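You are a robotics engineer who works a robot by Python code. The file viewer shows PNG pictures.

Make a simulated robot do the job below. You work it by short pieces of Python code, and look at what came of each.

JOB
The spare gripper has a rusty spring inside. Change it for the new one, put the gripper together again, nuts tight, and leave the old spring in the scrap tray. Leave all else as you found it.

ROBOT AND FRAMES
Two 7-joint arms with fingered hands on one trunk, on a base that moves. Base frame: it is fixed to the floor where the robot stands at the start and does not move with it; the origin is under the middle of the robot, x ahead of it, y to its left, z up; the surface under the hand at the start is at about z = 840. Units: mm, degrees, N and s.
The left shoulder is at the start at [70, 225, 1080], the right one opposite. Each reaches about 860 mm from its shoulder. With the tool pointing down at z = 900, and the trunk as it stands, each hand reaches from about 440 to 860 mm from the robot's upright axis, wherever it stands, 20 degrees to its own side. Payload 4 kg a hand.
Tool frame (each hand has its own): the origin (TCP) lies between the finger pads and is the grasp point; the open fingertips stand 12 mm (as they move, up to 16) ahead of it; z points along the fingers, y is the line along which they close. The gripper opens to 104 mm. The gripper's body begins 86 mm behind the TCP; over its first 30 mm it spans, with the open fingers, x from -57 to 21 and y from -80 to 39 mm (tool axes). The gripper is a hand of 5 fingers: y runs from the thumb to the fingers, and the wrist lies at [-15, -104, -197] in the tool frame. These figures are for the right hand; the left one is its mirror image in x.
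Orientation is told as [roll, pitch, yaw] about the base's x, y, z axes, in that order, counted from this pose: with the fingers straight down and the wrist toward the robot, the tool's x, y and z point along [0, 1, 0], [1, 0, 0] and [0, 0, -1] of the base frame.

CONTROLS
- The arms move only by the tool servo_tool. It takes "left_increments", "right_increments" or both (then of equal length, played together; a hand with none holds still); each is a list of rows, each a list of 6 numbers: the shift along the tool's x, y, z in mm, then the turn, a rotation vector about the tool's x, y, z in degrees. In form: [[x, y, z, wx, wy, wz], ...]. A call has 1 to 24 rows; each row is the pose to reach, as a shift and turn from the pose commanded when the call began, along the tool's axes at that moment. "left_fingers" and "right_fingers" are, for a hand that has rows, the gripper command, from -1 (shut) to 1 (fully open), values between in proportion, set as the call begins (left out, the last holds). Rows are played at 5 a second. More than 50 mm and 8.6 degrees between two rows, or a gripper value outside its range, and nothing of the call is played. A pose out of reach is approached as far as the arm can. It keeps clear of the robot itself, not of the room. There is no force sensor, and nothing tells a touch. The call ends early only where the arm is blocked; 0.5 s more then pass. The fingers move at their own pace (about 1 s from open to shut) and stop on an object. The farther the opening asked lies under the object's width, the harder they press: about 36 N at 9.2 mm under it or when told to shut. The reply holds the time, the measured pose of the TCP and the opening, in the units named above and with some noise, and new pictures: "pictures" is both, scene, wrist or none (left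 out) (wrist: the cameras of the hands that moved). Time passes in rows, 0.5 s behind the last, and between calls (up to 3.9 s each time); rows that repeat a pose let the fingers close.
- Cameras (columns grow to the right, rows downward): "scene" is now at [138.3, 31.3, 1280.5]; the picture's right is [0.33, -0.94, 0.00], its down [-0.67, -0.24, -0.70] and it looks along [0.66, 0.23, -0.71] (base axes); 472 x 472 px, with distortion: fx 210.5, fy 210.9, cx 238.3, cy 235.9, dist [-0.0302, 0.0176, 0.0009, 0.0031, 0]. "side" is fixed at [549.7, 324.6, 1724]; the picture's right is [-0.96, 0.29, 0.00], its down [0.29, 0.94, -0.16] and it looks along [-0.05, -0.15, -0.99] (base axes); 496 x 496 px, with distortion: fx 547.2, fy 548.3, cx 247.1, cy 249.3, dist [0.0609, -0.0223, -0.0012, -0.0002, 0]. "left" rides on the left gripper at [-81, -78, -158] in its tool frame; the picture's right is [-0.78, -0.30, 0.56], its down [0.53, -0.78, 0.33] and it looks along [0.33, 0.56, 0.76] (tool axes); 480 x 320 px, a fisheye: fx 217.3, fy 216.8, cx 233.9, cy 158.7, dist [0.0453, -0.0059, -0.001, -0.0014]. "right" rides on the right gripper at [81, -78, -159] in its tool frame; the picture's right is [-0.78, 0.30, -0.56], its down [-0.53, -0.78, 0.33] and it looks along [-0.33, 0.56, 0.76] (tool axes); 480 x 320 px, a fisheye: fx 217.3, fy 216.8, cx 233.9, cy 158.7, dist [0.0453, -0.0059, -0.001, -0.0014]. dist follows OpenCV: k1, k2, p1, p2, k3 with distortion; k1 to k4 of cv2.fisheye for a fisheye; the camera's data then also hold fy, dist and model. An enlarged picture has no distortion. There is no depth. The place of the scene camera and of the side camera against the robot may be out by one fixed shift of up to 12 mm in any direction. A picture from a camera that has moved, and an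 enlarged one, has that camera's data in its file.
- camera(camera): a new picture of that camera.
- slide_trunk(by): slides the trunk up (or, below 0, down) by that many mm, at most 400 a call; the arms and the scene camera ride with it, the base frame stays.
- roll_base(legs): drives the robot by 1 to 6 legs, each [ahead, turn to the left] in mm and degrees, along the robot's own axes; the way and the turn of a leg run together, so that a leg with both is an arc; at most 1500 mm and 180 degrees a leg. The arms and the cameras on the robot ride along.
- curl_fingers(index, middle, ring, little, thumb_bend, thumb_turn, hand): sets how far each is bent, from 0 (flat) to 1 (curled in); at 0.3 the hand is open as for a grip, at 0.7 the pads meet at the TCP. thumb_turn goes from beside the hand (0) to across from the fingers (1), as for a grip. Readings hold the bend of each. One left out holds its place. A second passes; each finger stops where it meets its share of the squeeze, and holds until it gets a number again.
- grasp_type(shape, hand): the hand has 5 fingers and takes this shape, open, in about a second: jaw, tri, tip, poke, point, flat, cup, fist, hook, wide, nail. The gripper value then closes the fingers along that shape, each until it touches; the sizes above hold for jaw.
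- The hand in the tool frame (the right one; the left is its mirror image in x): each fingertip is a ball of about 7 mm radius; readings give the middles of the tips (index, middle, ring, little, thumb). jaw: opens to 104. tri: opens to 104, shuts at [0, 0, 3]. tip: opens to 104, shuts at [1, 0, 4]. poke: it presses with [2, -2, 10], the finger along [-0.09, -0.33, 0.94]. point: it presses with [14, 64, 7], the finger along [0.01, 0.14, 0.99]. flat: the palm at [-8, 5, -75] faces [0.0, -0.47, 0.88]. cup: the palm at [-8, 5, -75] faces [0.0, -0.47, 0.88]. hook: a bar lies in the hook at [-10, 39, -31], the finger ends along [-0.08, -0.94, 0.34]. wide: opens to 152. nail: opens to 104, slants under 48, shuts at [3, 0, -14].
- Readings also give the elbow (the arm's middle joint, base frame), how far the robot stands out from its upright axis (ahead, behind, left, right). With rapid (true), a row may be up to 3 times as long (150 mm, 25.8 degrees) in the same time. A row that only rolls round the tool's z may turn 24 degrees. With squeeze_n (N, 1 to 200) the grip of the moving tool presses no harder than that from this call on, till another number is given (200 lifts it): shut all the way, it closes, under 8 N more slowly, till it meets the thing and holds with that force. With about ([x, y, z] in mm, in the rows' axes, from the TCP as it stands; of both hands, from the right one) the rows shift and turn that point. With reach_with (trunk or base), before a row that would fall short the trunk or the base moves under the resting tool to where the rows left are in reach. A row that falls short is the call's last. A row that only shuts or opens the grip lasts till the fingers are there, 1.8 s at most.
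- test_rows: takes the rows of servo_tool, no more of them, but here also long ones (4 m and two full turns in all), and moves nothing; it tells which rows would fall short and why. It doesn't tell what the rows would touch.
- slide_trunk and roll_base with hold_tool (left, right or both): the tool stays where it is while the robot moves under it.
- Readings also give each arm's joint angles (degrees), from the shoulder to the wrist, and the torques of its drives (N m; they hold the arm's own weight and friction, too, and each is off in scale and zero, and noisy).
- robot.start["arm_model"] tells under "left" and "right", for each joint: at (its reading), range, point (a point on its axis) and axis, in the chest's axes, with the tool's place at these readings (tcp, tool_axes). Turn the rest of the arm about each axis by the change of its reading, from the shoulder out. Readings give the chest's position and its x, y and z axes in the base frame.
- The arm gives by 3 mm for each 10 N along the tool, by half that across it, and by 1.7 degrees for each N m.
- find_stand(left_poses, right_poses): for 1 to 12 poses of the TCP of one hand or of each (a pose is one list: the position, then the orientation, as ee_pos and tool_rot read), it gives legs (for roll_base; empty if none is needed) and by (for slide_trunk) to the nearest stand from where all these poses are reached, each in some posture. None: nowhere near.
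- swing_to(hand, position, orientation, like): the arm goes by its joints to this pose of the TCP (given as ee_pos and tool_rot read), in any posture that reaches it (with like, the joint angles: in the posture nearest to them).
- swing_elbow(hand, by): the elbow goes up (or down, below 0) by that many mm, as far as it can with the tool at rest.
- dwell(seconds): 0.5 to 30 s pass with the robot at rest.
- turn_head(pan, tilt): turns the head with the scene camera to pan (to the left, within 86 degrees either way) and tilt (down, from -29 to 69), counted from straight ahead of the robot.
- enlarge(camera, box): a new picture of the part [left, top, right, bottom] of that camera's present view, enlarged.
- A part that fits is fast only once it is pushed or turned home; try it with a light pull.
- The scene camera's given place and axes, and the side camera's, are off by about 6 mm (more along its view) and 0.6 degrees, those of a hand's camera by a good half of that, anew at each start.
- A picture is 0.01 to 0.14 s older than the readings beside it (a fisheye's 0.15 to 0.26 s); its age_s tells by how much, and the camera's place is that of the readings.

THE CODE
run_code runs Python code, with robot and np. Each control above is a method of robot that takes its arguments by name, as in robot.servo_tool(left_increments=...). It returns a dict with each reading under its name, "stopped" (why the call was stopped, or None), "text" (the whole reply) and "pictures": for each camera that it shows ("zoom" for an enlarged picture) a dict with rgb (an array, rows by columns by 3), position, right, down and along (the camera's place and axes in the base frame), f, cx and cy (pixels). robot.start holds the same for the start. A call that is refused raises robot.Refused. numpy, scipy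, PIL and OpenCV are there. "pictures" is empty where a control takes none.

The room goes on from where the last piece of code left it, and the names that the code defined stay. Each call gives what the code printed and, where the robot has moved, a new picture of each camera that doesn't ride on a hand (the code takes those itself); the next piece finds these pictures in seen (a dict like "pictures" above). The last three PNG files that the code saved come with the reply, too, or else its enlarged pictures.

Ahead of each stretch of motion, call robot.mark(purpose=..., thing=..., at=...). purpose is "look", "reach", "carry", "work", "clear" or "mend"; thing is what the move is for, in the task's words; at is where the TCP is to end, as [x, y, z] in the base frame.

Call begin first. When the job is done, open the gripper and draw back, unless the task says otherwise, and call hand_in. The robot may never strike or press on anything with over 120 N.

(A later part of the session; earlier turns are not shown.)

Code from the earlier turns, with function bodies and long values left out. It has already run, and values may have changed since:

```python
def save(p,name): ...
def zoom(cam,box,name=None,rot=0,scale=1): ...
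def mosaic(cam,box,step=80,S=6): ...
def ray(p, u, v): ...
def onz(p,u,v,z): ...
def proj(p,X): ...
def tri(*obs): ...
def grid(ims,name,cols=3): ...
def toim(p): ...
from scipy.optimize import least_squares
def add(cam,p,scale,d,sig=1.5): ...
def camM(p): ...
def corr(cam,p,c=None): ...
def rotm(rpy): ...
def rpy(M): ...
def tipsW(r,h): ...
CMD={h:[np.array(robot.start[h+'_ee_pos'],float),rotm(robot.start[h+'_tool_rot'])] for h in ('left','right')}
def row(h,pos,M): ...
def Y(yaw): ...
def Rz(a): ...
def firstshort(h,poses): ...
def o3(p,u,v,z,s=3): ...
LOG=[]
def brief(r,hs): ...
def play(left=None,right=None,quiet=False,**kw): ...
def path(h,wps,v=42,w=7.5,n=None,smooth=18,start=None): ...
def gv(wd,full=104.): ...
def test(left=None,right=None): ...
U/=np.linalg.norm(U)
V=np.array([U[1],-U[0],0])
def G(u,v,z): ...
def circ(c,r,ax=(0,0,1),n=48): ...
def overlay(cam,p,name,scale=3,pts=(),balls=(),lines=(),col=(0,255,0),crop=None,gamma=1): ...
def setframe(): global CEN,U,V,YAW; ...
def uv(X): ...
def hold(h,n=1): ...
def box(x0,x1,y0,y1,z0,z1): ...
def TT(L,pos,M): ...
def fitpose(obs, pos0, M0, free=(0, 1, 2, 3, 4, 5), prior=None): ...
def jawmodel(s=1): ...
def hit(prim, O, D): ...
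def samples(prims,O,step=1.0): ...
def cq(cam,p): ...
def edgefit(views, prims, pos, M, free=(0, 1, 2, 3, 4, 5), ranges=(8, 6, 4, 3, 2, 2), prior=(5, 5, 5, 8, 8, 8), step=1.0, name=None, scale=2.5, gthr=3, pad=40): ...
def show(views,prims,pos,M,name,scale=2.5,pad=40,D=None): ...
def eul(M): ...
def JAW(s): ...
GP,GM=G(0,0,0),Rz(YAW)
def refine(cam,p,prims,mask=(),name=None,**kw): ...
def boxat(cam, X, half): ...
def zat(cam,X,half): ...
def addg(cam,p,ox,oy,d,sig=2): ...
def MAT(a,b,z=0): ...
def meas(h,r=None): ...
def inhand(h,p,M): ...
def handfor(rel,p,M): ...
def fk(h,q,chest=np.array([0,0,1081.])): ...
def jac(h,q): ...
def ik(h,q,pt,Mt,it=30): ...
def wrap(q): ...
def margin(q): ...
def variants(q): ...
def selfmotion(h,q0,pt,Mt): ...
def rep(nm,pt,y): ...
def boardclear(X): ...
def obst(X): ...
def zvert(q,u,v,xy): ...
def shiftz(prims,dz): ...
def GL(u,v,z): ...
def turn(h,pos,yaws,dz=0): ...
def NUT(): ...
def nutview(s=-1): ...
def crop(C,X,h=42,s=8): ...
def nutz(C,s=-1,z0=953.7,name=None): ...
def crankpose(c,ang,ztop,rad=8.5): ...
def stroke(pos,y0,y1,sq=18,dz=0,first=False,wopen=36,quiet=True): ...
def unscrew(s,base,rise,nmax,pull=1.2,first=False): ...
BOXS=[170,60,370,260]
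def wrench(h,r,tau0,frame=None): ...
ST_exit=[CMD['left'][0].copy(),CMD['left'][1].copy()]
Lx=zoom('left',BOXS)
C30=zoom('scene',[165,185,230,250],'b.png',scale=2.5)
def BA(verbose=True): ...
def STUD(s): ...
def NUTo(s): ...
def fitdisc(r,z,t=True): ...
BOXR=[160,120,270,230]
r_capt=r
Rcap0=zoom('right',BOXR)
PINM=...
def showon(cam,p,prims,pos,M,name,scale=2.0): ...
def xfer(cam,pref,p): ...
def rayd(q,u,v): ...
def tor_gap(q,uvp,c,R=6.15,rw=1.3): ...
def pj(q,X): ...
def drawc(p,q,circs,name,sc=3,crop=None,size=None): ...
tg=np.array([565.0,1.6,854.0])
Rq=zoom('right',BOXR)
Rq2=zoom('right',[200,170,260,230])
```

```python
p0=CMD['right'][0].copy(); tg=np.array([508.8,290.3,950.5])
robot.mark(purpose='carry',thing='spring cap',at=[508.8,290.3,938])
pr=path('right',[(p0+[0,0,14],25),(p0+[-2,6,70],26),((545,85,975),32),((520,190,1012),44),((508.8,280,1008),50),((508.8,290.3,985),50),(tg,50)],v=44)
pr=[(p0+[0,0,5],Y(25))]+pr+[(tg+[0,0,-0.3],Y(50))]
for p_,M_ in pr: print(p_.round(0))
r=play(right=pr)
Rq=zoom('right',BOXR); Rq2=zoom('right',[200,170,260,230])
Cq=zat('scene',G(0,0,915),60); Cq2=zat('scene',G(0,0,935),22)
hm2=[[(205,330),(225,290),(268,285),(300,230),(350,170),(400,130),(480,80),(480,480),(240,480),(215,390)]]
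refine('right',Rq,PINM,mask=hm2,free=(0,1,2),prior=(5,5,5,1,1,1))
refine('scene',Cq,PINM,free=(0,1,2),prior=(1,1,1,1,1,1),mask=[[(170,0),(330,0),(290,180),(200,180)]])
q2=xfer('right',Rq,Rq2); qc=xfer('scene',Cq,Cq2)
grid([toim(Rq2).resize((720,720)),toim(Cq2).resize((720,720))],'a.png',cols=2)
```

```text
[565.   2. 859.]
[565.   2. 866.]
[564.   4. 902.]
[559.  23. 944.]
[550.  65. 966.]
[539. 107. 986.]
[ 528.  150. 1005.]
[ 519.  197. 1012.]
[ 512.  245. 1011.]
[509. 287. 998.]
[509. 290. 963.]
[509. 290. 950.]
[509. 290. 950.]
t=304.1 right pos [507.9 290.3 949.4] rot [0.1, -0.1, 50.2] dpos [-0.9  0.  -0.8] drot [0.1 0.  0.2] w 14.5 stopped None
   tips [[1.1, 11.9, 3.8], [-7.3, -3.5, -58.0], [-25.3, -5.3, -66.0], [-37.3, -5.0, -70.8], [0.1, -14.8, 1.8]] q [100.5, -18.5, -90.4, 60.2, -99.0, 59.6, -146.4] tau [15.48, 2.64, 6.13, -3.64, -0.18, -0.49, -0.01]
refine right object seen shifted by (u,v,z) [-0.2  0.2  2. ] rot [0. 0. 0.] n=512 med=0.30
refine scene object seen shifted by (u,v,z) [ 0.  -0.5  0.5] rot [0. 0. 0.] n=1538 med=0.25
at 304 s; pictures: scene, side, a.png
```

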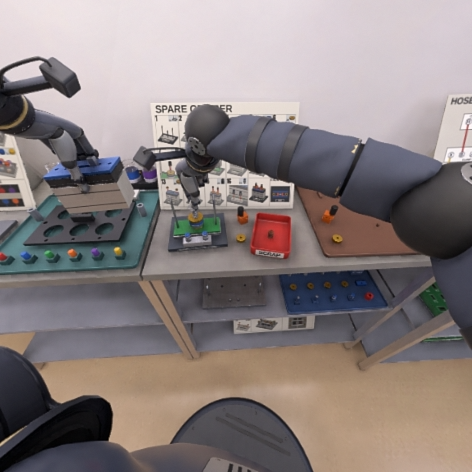

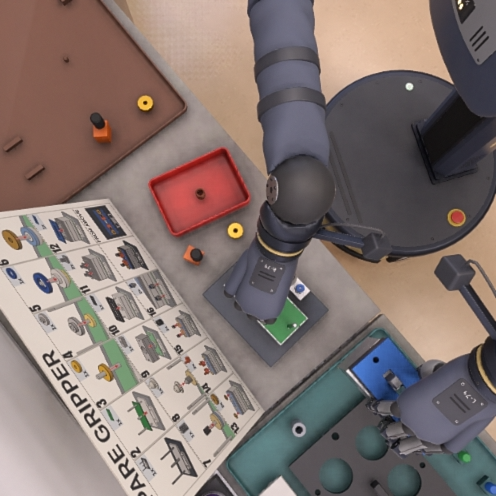

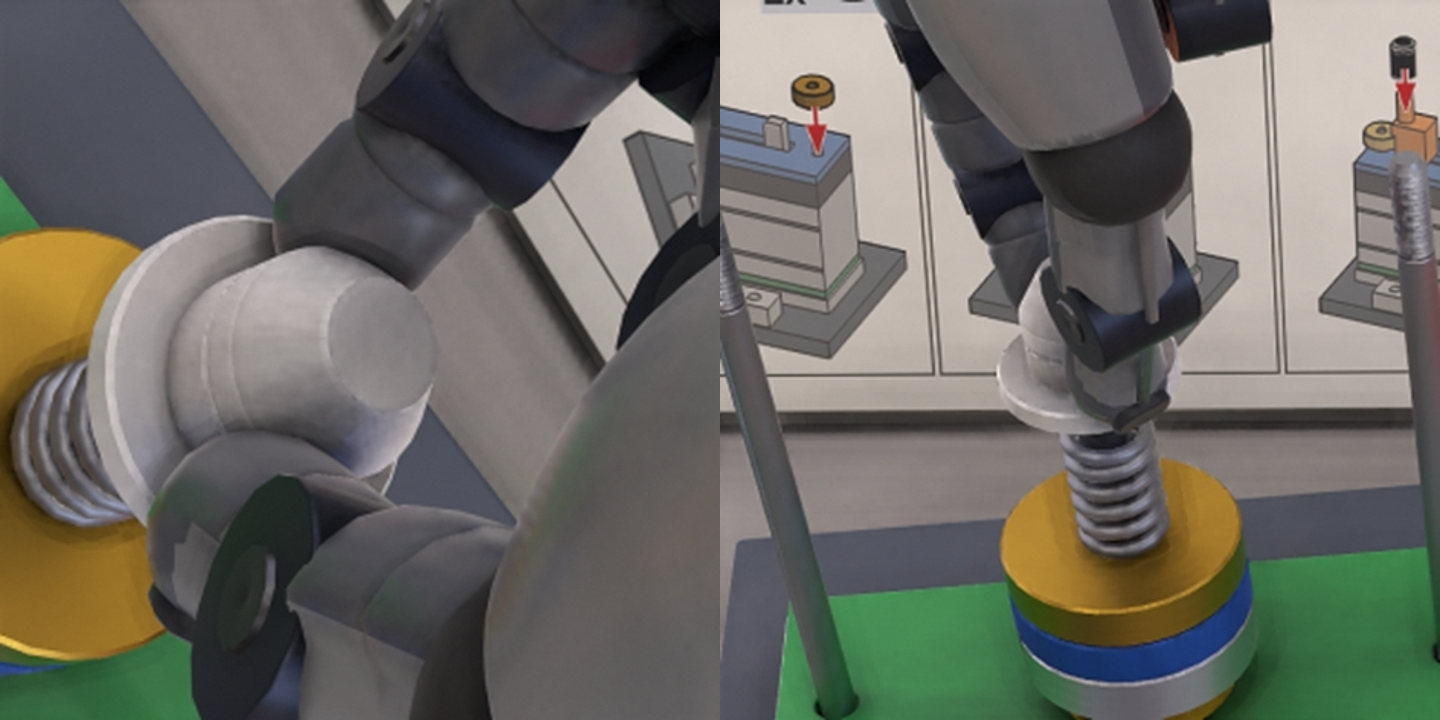

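```python
CAP2=[('c',0,0,14,0,2.6),('c',0,0,8.6,2.6,8,'n'),('c',0,0,4.9,14,21.6,'t')]
mR=[[(v*480/720 for v in p_) for p_ in poly] for poly in []]
s=480/720
mR=[[(x*s,y*s) for x,y in [(145,520),(190,440),(260,425),(360,470),(500,510),(500,720),(145,720)]],[(x*s,y*s) for x,y in [(268,255),(270,190),(350,100),(600,100),(420,295),(340,245)]]]
s=472/720
mC=[[(x*s,y*s) for x,y in [(310,200),(480,200),(485,330),(455,340),(455,410),(410,440),(345,410),(340,340),(315,290)]]]
pc,Mc,info=edgefit([('right',Rq2,mR),('scene',Cq2,mC)],CAP2,G(1,0,934),GM,free=(0,1,2,3,4),ranges=(10,8,6,4,3,2,2),name='a.png',scale=2.5)
print(uv(pc),uv(pc+Mc[:,2]*20),info)
```

```text
[  0.6   0.2 932.7] [  0.7  -1.3 952.7] n=139 med=0.59
at 304 s; pictures: a.png
```

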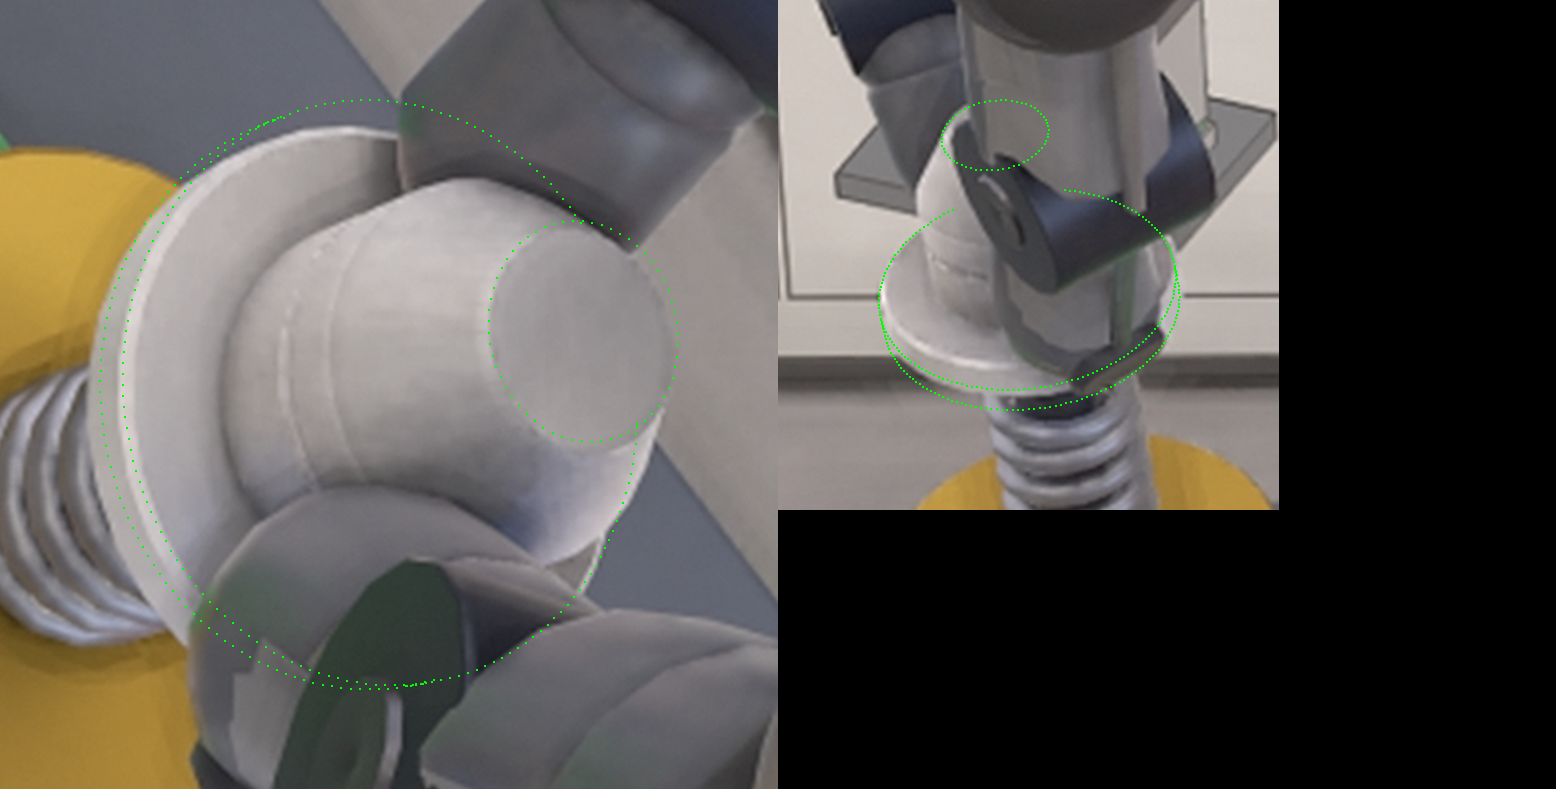

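```python
def circ_res(q,pts,c,n,R):
    O=np.array(q['position']); out=[]
    for p_ in pts:
        d=rayd(q,*p_); t=((c-O)@n)/(d@n); out.append(np.linalg.norm(O+t*d-c)-R)
    return out
s=480/720; sc=472/720
lo=np.array([(88,400),(92,340),(110,288),(100,462),(125,510)])*s
upp=np.array([(106,400),(113,330),(138,270),(190,227),(240,215),(118,460),(148,510),(394,468),(388,492)])*s
tp=np.array([(329,346),(438,350),(378,280),(388,412),(343,298),(420,298),(345,392),(425,392)])*s
loC=np.array([(277,380),(290,408),(320,426),(355,433)])*sc
upC=np.array([(277,372),(290,347),(300,403),(345,420),(461,362),(455,338)])*sc
def f(x):
    c=G(x[0],x[1],x[2]); n=np.array([0,0,1.])+x[3]*U+x[4]*V; n/=np.linalg.norm(n)
    return np.r_[circ_res(q2,lo,c,n,x[5]),circ_res(q2,upp,c+n*x[6],n,x[5]),circ_res(q2,tp,c+n*x[7],n,4.9),0.6*np.array(circ_res(qc,loC,c,n,x[5])),0.6*np.array(circ_res(qc,upC,c+n*x[6],n,x[5])),(x[5]-14)*1,(x[6]-2.6)*.5,(x[7]-21.7)*.5,(x[2]-933.6)*.3]
s_=least_squares(f,[0,0,934,0,0,14,2.6,21.7]); print(s_.x.round(2),s_.fun.round(2))
x=s_.x
drawc(Rq2,q2,[(x[0],x[1],x[2],x[5],'lime'),(x[0],x[1],x[2]+x[6],x[5],'lime'),(x[0]+x[3]*x[7],x[1]+x[4]*x[7],x[2]+x[7],4.9,'lime'),(0,0,922,7.45,'red')],'a.png',sc=2)
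drawc(Cq2,qc,[(x[0],x[1],x[2],x[5],'lime'),(x[0],x[1],x[2]+x[6],x[5],'lime'),(0,0,927,4,'red'),(0,0,930,2.8,'red')],'b.png',crop=(400,400,1100,1100),size=(900,900))
```

```text
[  0.41  -3.26 935.31   0.01   0.03  13.95   2.69  20.18] [ 0.06  0.12  0.38  0.22  0.28  0.01 -0.18  0.08  0.19  0.34  0.27  0.18
 -0.42 -0.16  0.15 -0.15  0.02 -0.02 -0.04  0.24  0.39 -0.29  0.07 -0.69
 -0.77 -0.43 -0.34 -0.27 -0.9  -0.25  0.57  0.65 -0.05  0.04 -0.76  0.51]
at 304 s; pictures: a.png, b.png
```

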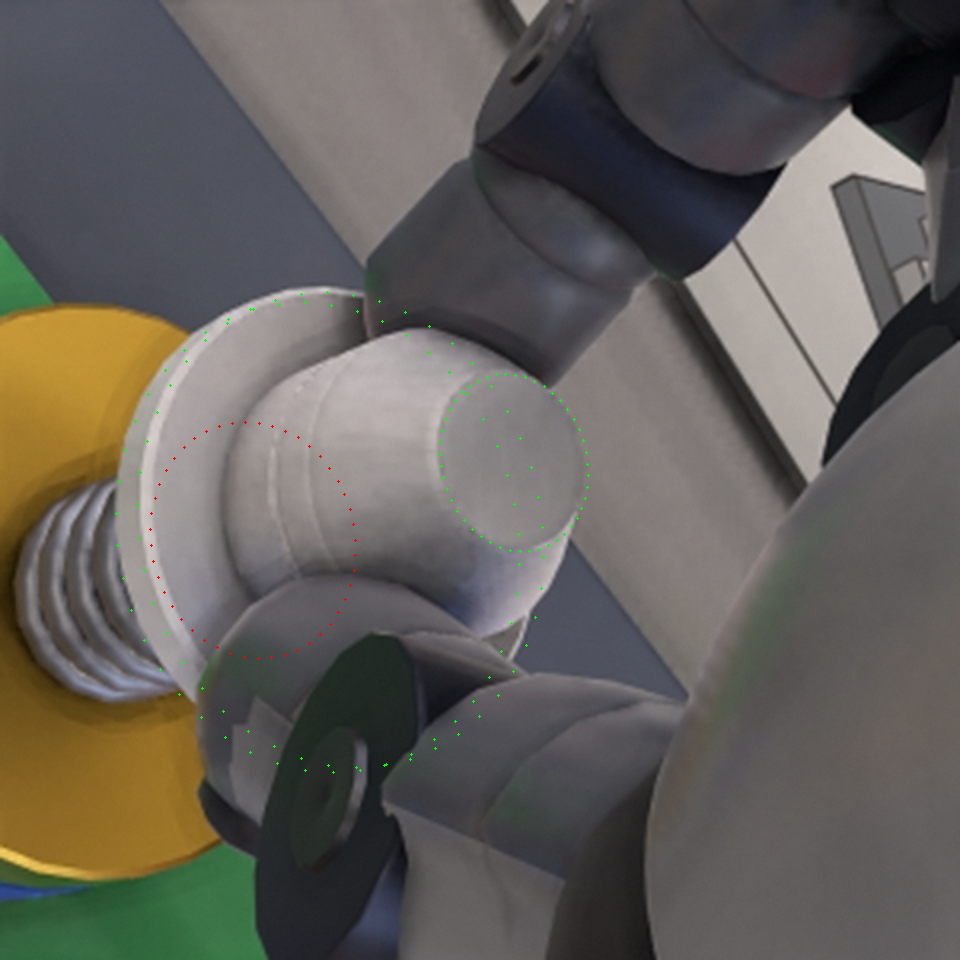

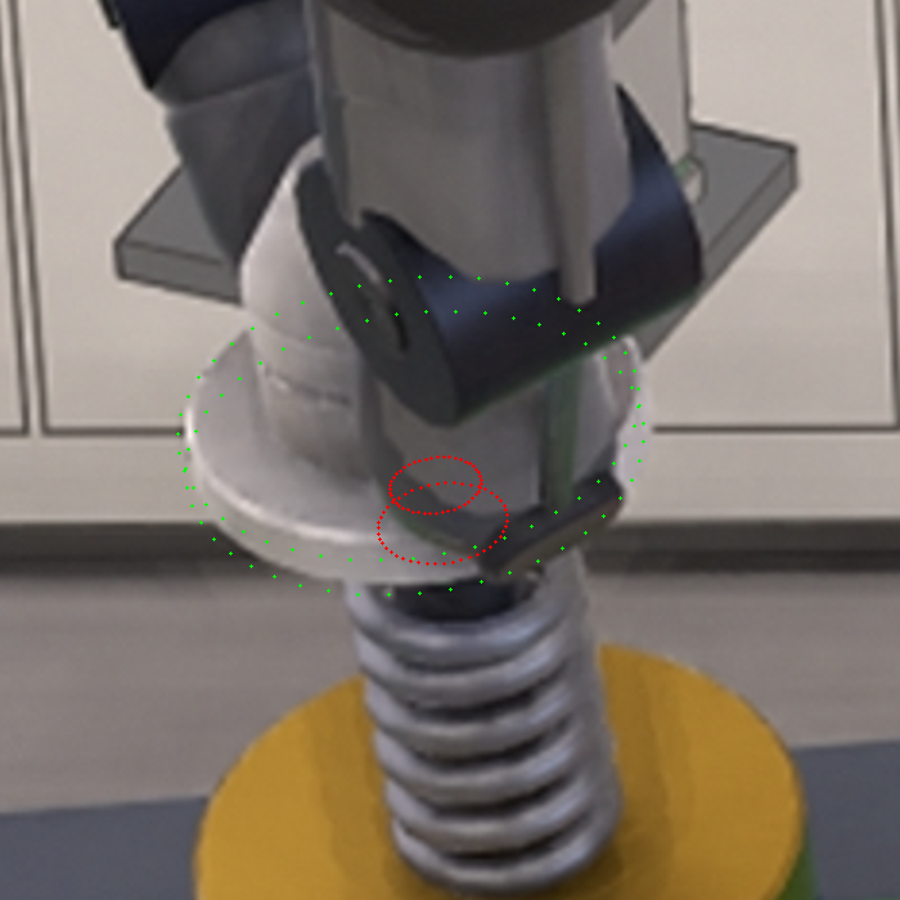

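```python
Rc0=dict(Rcap0); Rc0.pop('_q',None)
refine('right',Rc0,PINM,mask=hm2,free=(0,1,2),prior=(5,5,5,1,1,1))
drawc(Rc0,Rc0['_q'],[(0,0,923,14,'lime'),(0,0,925.7,14,'lime'),(0,0,944.6,4.9,'lime'),(0,0,902,19,'red')],'a.png',sc=5,crop=(700,1200,1900,2300))
drawc(Rq,Rq['_q'],[(0,0,933.4,14,'lime'),(0,0,936.1,14,'lime'),(0,0,955,4.9,'lime'),(0,0,902,19,'red')],'b.png',sc=5,crop=(700,1200,1900,2300))
print(uv(Rc0['_q']['position']),uv(Rq['_q']['position']))
C30c=dict(C30); C30c.pop('_q',None)
print(C30['rgb'].shape, C30['f'])
refine('scene',C30c,PINM,free=(0,1,2),prior=(1,1,1,1,1,1))
a,b=pj(C30c['_q'],G(0,0,925))
drawc(C30c,C30c['_q'],[(0,0,923,14,'lime'),(0,0,925.7,14,'lime'),(0,0,944.6,4.9,'lime'),(0,0,902,19,'red')],'c.png',sc=6,crop=(int(a*6-400),int(b*6-400),int(a*6+400),int(b*6+400)))
```

```text
refine right object seen shifted by (u,v,z) [0.3 0.4 1.1] rot [0. 0. 0.] n=510 med=0.27
[  43.4 -100.4 1098. ] [  44.6 -101.5 1108.2]
(472, 472, 3) 1512.9
refine scene object seen shifted by (u,v,z) [ 0.  -0.9  0.9] rot [0. 0. 0.] n=1472 med=0.49
at 304 s; pictures: a.png, b.png, c.png
```

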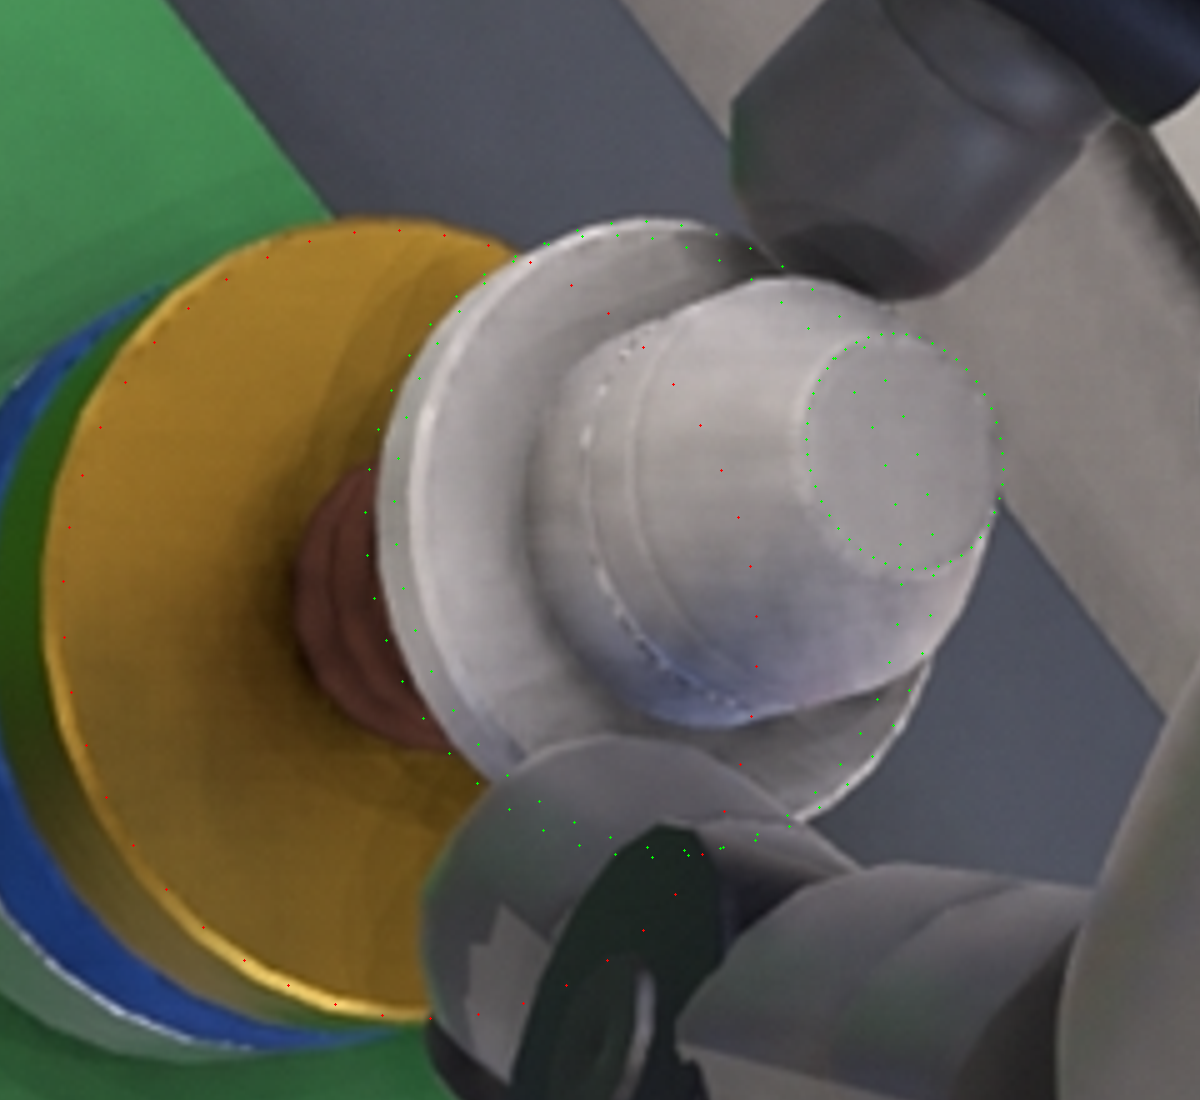

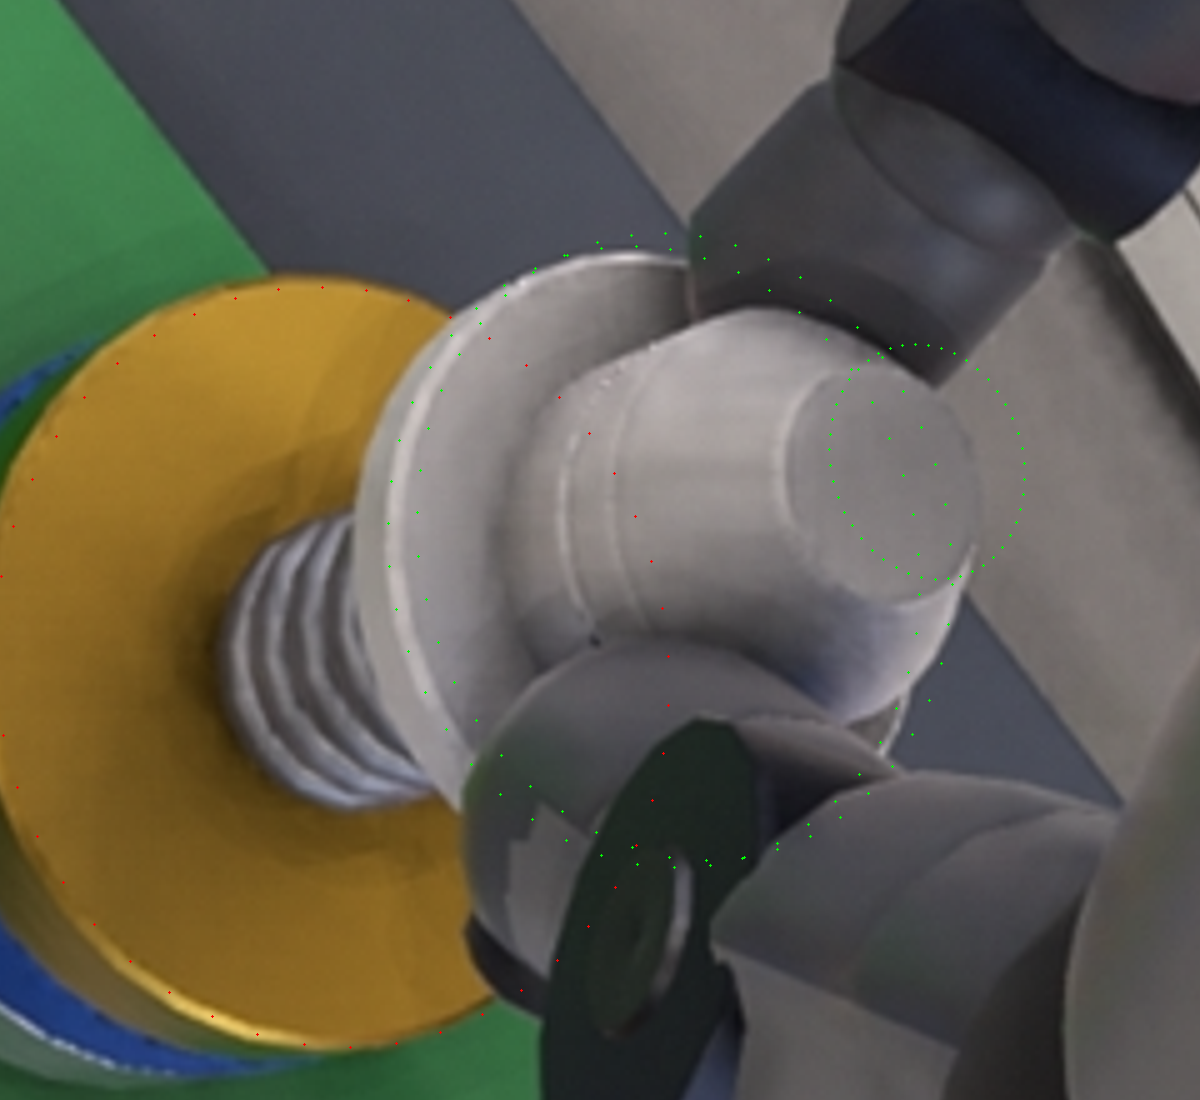

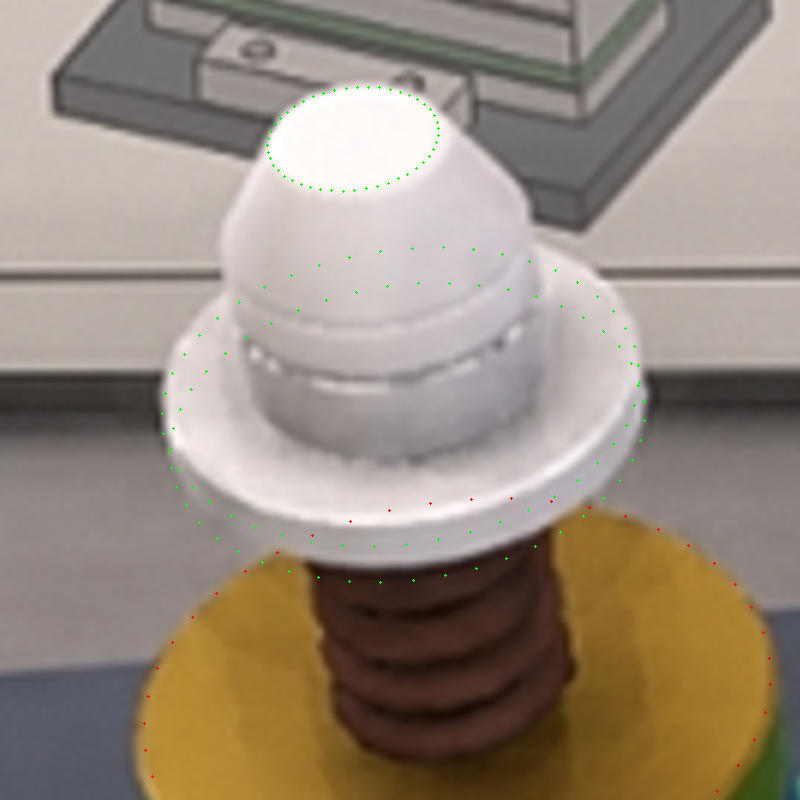

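```python
p0=CMD['right'][0]+2.1*V-0.2*U
pr=[(p0+[0,0,dz],Y(50)) for dz in (-0.5,-2,-4.5,-7,-9.5,-9.8)]
r=play(right=pr)
Rq=zoom('right',BOXR); Cq=zat('scene',G(0,0,915),60); Cq2=zat('scene',G(0,0,935),22)
refine('right',Rq,PINM,mask=hm2,free=(0,1,2),prior=(5,5,5,1,1,1))
refine('scene',Cq,PINM,free=(0,1,2),prior=(1,1,1,1,1,1),mask=[[(170,0),(330,0),(290,180),(200,180)]])
qc=xfer('scene',Cq,Cq2)
drawc(Rq,Rq['_q'],[(0,0,924.2,14,'lime'),(0,0,926.9,14,'lime'),(0,0,944.6,4.9,'lime'),(0,0,902,19,'red')],'a.png',sc=4,crop=(500,900,1600,1900))
drawc(Cq2,qc,[(0,0,924.2,14,'lime'),(0,0,926.9,14,'lime'),(0,0,944.6,4.9,'lime'),(0,0,902,19,'red')],'b.png',crop=(400,400,1100,1100),size=(900,900))
```

```text
t=305.3 right pos [511.2 291.7 940.8] rot [0.1, -0.1, 50.2] dpos [0.4 0.6 0.4] drot [0.1 0.  0.2] w 14.5 stopped None
   tips [[1.1, 11.9, 3.8], [-7.3, -3.5, -58.0], [-25.3, -5.3, -66.0], [-37.3, -5.0, -70.8], [0.1, -14.8, 1.8]] q [99.6, -18.8, -91.1, 59.5, -99.4, 58.8, -146.6] tau [15.54, 2.54, 6.07, -3.3, -0.27, -0.53, 0.09]
refine right object seen shifted by (u,v,z) [-1.4 -0.  -0.2] rot [0. 0. 0.] n=478 med=0.25
refine scene object seen shifted by (u,v,z) [ 0.1 -0.5  0.6] rot [0. 0. 0.] n=1529 med=0.26
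at 305 s; pictures: scene, side, a.png, b.png
```

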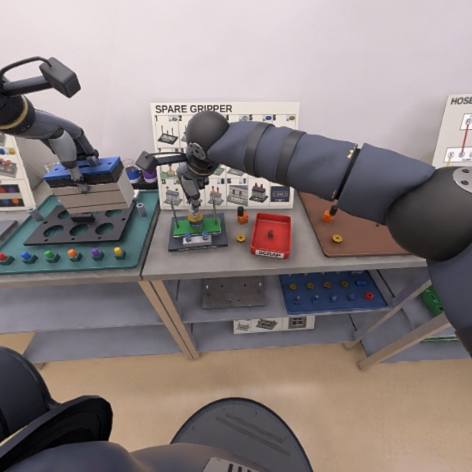

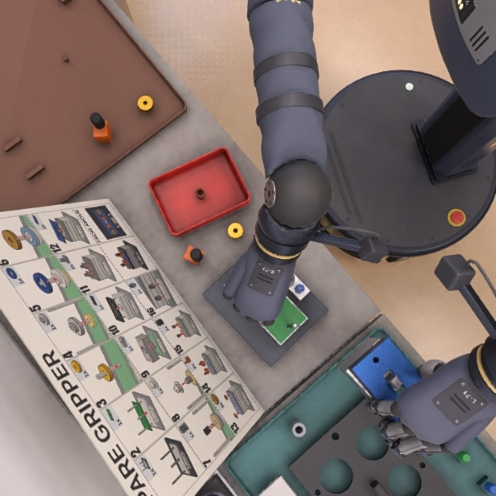

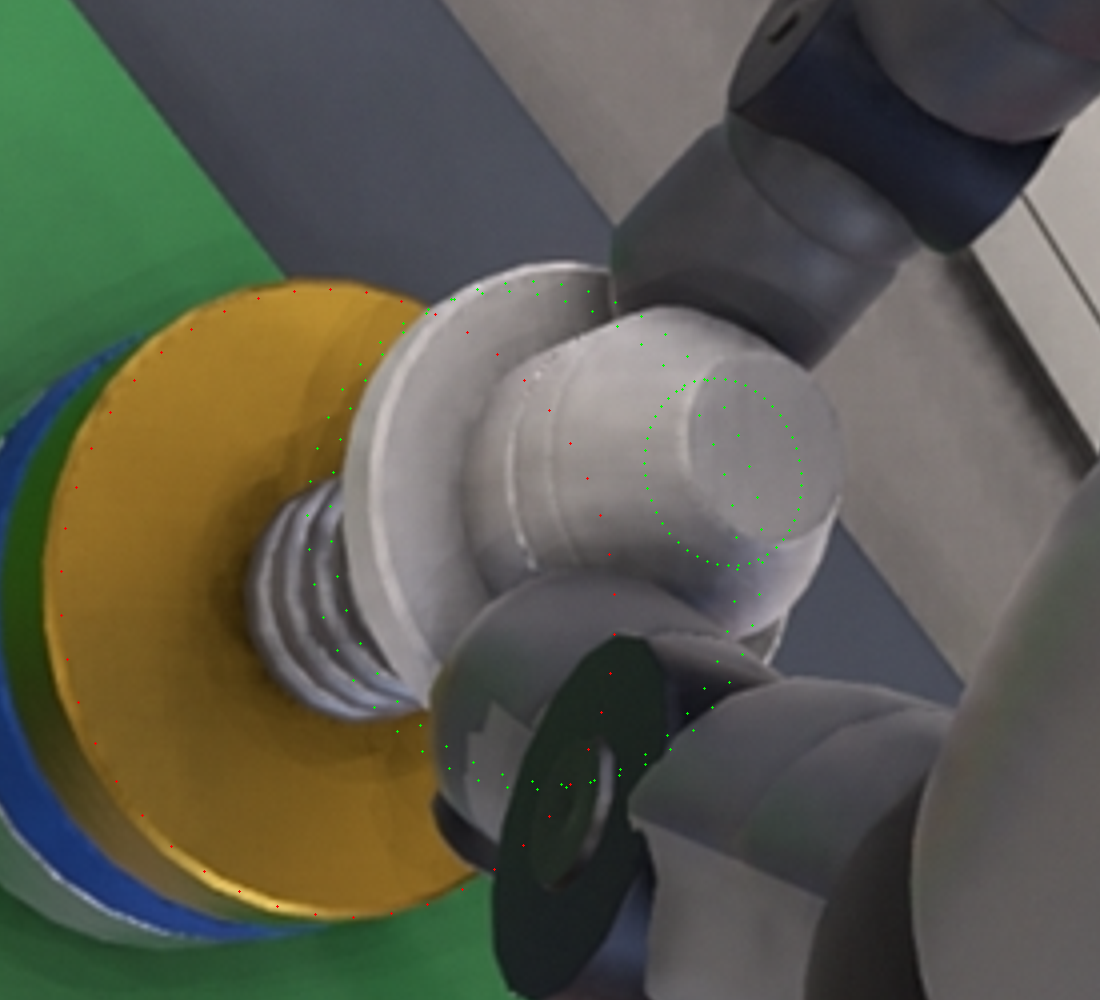

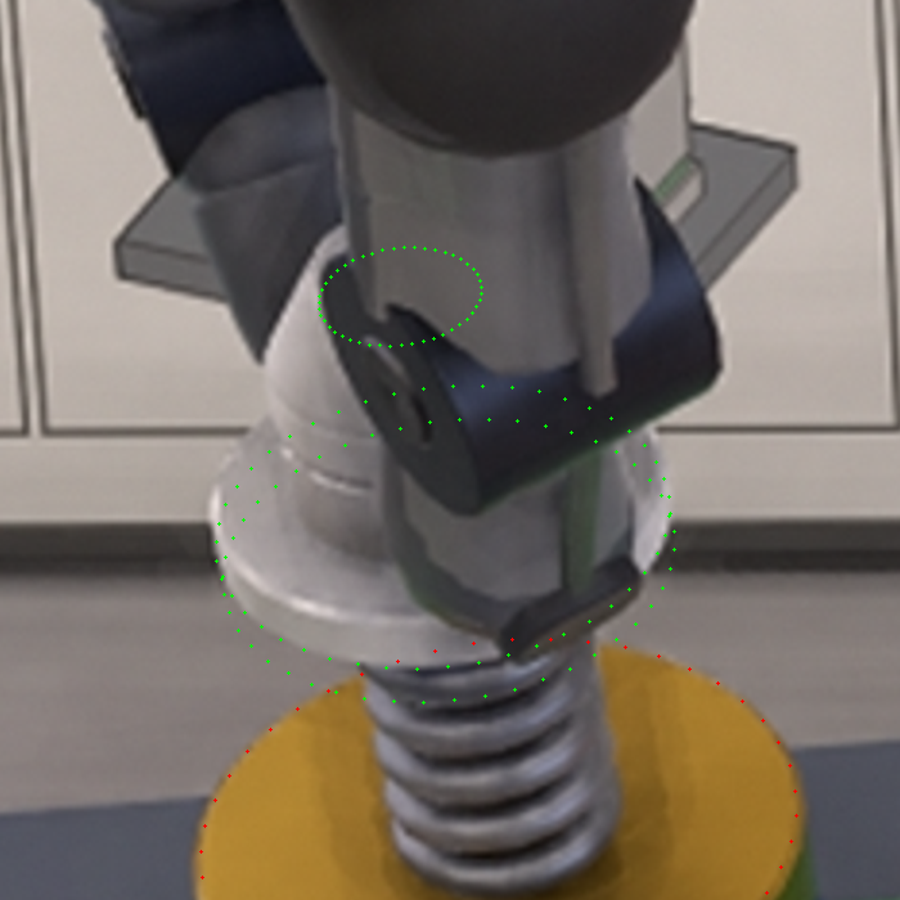

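```python
p0=CMD['right'][0]-0.7*V
r=play(right=[(p0+[0,0,-1.5],Y(50)),(p0+[0,0,-2.6],Y(50))])
robot.mark(purpose='clear',thing='spring cap',at=[450,-340,1085])
r=play(right=hold('right',3),right_fingers=gv(34))
Rq=zoom('right',BOXR)
refine('right',Rq,PINM,mask=hm2,free=(0,1,2),prior=(5,5,5,1,1,1))
drawc(Rq,Rq['_q'],[(0,0,924.2,14,'lime'),(0,0,926.9,14,'lime'),(0,0,944.6,4.9,'lime'),(0,0,902,19,'red')],'a.png',sc=4,crop=(500,900,1600,1900))
```

```text
t=306.0 right pos [509.5 291.3 939.8] rot [0.1, -0.1, 50.2] dpos [-0.6  0.5  2. ] drot [0.1 0.  0.2] w 14.5 stopped None
   tips [[1.1, 11.9, 3.8], [-7.3, -3.5, -58.0], [-25.3, -5.3, -66.0], [-37.3, -5.0, -70.8], [0.1, -14.8, 1.8]] q [99.4, -18.7, -91.3, 59.7, -99.6, 58.6, -146.3] tau [14.75, 2.37, 5.6, -3.51, -0.18, -0.32, -0.03]
t=307.7 right pos [509.3 290.7 937.2] rot [0.1, -0.1, 50.2] dpos [-0.8 -0.1 -0.6] drot [0.1 0.  0.2] w 35.9 stopped None
   tips [[-0.2, 25.3, 3.8], [-9.2, -4.7, -48.6], [-24.8, -6.8, -55.5], [-35.9, -8.3, -62.5], [-0.6, -24.7, 2.8]] q [99.4, -18.6, -91.4, 60.0, -99.7, 58.6, -146.1] tau [15.95, 2.78, 6.12, -3.4, -0.22, -0.46, 0.05]
refine right object seen shifted by (u,v,z) [-0.4 -0.6  3.1] rot [0. 0. 0.] n=356 med=0.26
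at 308 s; pictures: scene, side, a.png
```

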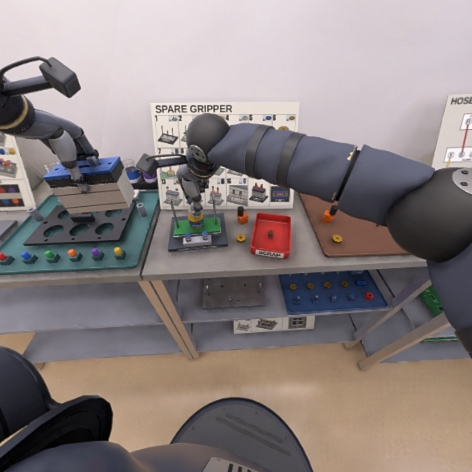

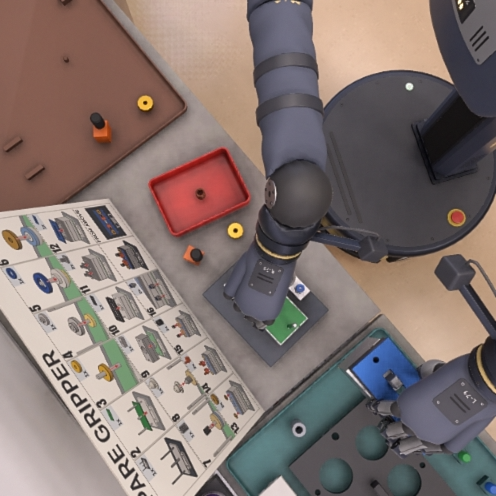

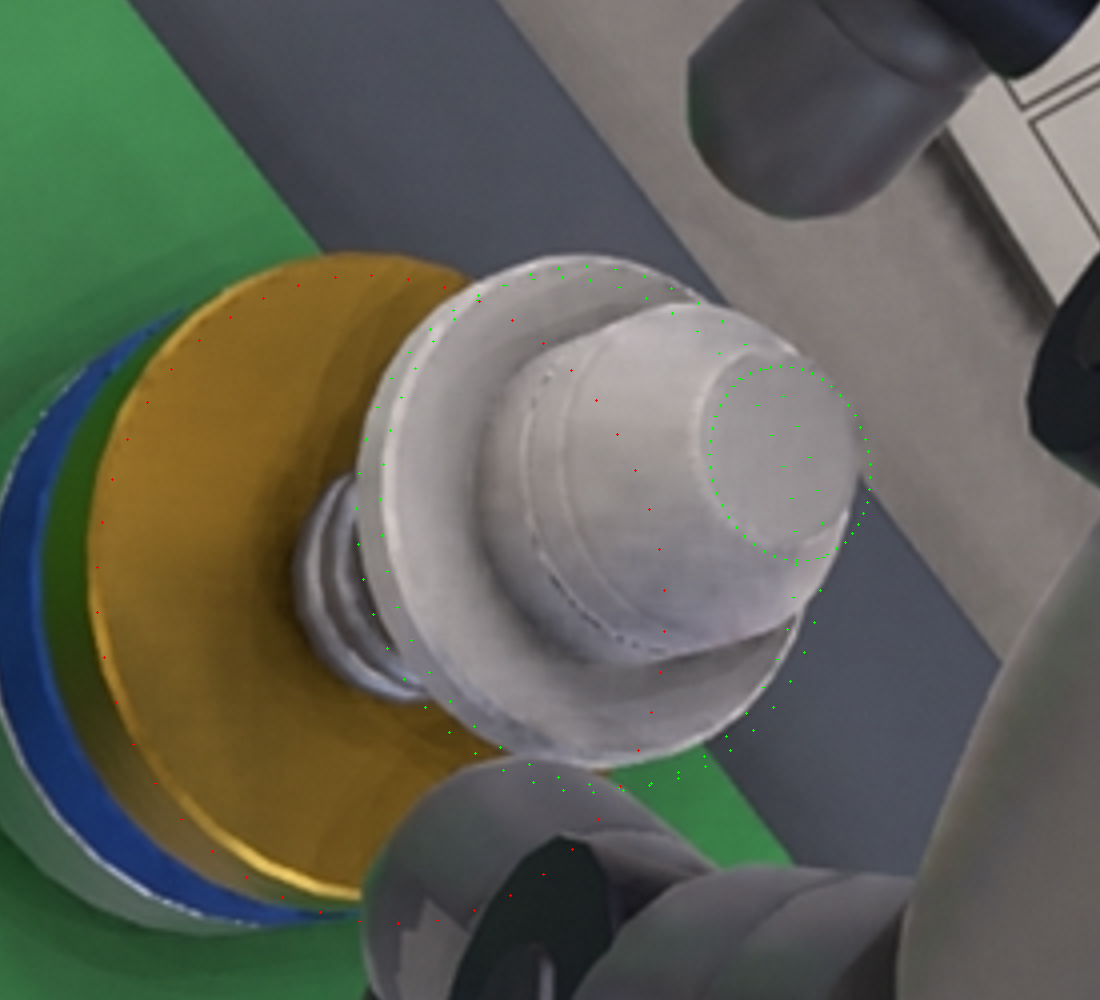

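```python
p0=CMD['right'][0].copy()
pr=path('right',[(p0+[0,0,30],50),(p0+[0,-3,70],50),((510,200,1025),42),((490,-50,1060),15),((450,-340,1085),0)],v=46)
n=len(pr); print(n)
pa=CMD['left'][0].copy(); pb=ST_exit[0].copy(); Ml=ST_exit[1]
N=24; k0=8
def sm(t): return t*t*(3-2*t)
pl=[(pa,Ml)]*k0+[(pa+(pb-pa)*sm((i+1)/(N-k0-1)),Ml) for i in range(N-k0-1)]
pl+=[(pb+[0,0,-0.2],Ml)]
pr=pr+[pr[-1]]*(N-n)
for a,b in zip(pl,pr): print(a[0].round(0),b[0].round(0))
print(test(left=pl,right=pr))
```

```text
17
[ 392.  444. 1050.] [510. 291. 950.]
[ 392.  444. 1050.] [510. 290. 985.]
[ 392.  444. 1050.] [ 510.  266. 1017.]
[ 392.  444. 1050.] [ 510.  219. 1022.]
[ 392.  444. 1050.] [ 510.  172. 1030.]
[ 392.  444. 1050.] [ 507.  126. 1037.]
[ 392.  444. 1050.] [ 503.   79. 1044.]
[ 392.  444. 1050.] [ 499.   33. 1050.]
[ 393.  442. 1050.] [ 494.  -14. 1056.]
[ 398.  436. 1050.] [ 489.  -61. 1061.]
[ 404.  427. 1050.] [ 484. -107. 1066.]
[ 412.  416. 1050.] [ 478. -154. 1071.]
[ 421.  403. 1050.] [ 472. -200. 1075.]
[ 432.  389. 1050.] [ 465. -247. 1079.]
[ 443.  374. 1050.] [ 458. -294. 1082.]
[ 454.  358. 1050.] [ 452. -328. 1084.]
[ 466.  343. 1050.] [ 450. -340. 1085.]
[ 476.  328. 1050.] [ 450. -340. 1085.]
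[ 486.  315. 1050.] [ 450. -340. 1085.]
[ 494.  304. 1050.] [ 450. -340. 1085.]
[ 500.  296. 1050.] [ 450. -340. 1085.]
[ 504.  290. 1050.] [ 450. -340. 1085.]
[ 506.  288. 1050.] [ 450. -340. 1085.]
[ 506.  288. 1049.] [ 450. -340. 1085.]
24 every row is in reach
every row is in reach
left fingertips at the last pose, as now bent (base frame): [[545.0, 296.0, 1043.0], [534.0, 318.0, 1039.0], [533.0, 334.0, 1050.0], [527.0, 347.0, 1064.0], [484.0, 278.0, 1044.0]]
right fingertips at the last pose, as now bent (base frame): [[475.0, -340.0, 1081.0], [446.0, -349.0, 1133.0], [443.0, -365.0, 1141.0], [442.0, -376.0, 1147.0], [425.0, -340.0, 1082.0]]
at 308 s; pictures: scene, side
```

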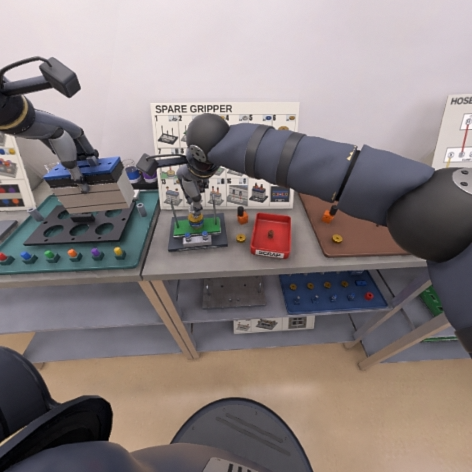

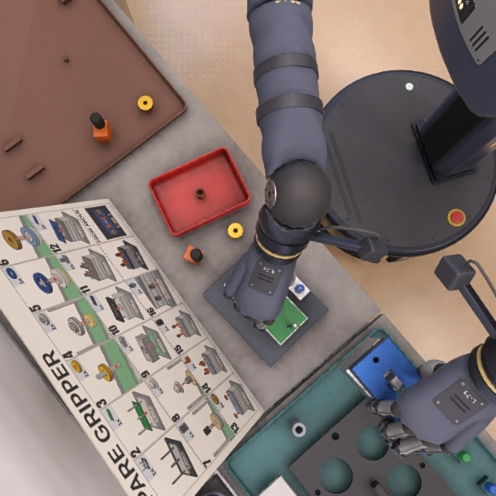

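```python
Lq=zoom('left',BOXS)
grid([toim(Lq).resize((720,720)),toim(Lx).resize((720,720))],'a.png',cols=2)
for e in LOG[-36:-22]:
    print(e[0]['time_s'],e[0]['left_ee_pos'],e[0]['left_tool_rot'],e[0]['left_grip_width'],[str(x)[:120] for x in e[1:]])
```

```text
236.0 [602.3, -78.1, 858.6] [-0.2, 0.0, -15.0] 23.0 ["{'left': [array([602.544, -80.352, 859.   ]), array([[ 0.25881905,  0.96592583,  0.        ],\n       [ 0.96592583, -0.25"]
236.9 [602.6, -78.9, 857.9] [-0.2, -0.1, -15.0] 23.0 ["{'left': [array([602.544, -80.352, 857.7  ]), array([[ 0.25881905,  0.96592583,  0.        ],\n       [ 0.96592583, -0.25"]
238.4 [602.7, -79.1, 857.7] [-0.2, 0.0, -15.0] 37.9 ["{'left': [array([602.544, -80.352, 857.7  ]), array([[ 0.25881905,  0.96592583,  0.        ],\n       [ 0.96592583, -0.25"]
241.3 [507.3, 292.6, 1004.0] [-0.1, 0.0, 27.2] 38.4 ["{'left': [array([ 507.63137622,  290.40647925, 1005.5       ]), array([[-0.4571888 ,  0.88936966,  0.        ],\n       ["]
247.5 [508.6, 289.6, 923.4] [-0.1, 0.0, 27.2] 73.9 ["{'left': [array([508.18000278, 289.33923565, 924.5       ]), array([[-0.4571888 ,  0.88936966,  0.        ],\n       [ 0."]
250.1 [504.6, 288.9, 930.4] [0.2, 0.7, 27.2] 48.6 ["{'left': [array([505.59832996, 288.23698094, 938.5       ]), array([[-0.4571888 ,  0.88936966,  0.        ],\n       [ 0."]
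251.0 [504.0, 288.3, 936.3] [0.2, 0.7, 27.2] 48.5 ["{'left': [array([505.59832996, 288.23698094, 944.5       ]), array([[-0.4571888 ,  0.88936966,  0.        ],\n       [ 0."]
253.0 [505.0, 289.0, 991.6] [0.2, 0.8, 27.3] 48.9 ["{'left': [array([505.59832996, 288.23698094, 994.5       ]), array([[-0.4571888 ,  0.88936966,  0.        ],\n       [ 0."]
256.3 [505.0, 289.0, 1050.1] [0.0, 0.3, 27.2] 48.9 ["{'left': [array([ 505.59832996,  288.23698094, 1049.5       ]), array([[-0.4571888 ,  0.88936966,  0.        ],\n       ["]
260.9 [392.0, 443.8, 1048.9] [0.0, 0.3, 27.2] 48.9 ["{'left': [array([ 392.05136761,  443.50155301, 1049.5       ]), array([[-0.4571888 ,  0.88936966,  0.        ],\n       ["]
263.2 [391.8, 443.5, 1048.8] [0.0, 0.3, 27.2] 48.9 ["{'left': [array([ 392.05136761,  443.50155301, 1049.5       ]), array([[-0.4571888 ,  0.88936966,  0.        ],\n       ["]
264.0 [391.9, 443.7, 1048.7] [-0.1, 0.3, 27.2] 48.9 ["{'left': [array([ 392.05136761,  443.50155301, 1049.5       ]), array([[-0.4571888 ,  0.88936966,  0.        ],\n       ["]
265.9 [391.8, 443.6, 1048.9] [-0.1, 0.3, 27.2] 48.9 ["{'left': [array([ 392.05136761,  443.50155301, 1049.5       ]), array([[-0.4571888 ,  0.88936966,  0.        ],\n       ["]
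268.7 [391.9, 443.5, 1048.8] [0.0, 0.3, 27.2] 48.9 ["{'left': [array([ 392.05136761,  443.50155301, 1049.5       ]), array([[-0.4571888 ,  0.88936966,  0.        ],\n       ["]
at 308 s; pictures: a.png
```

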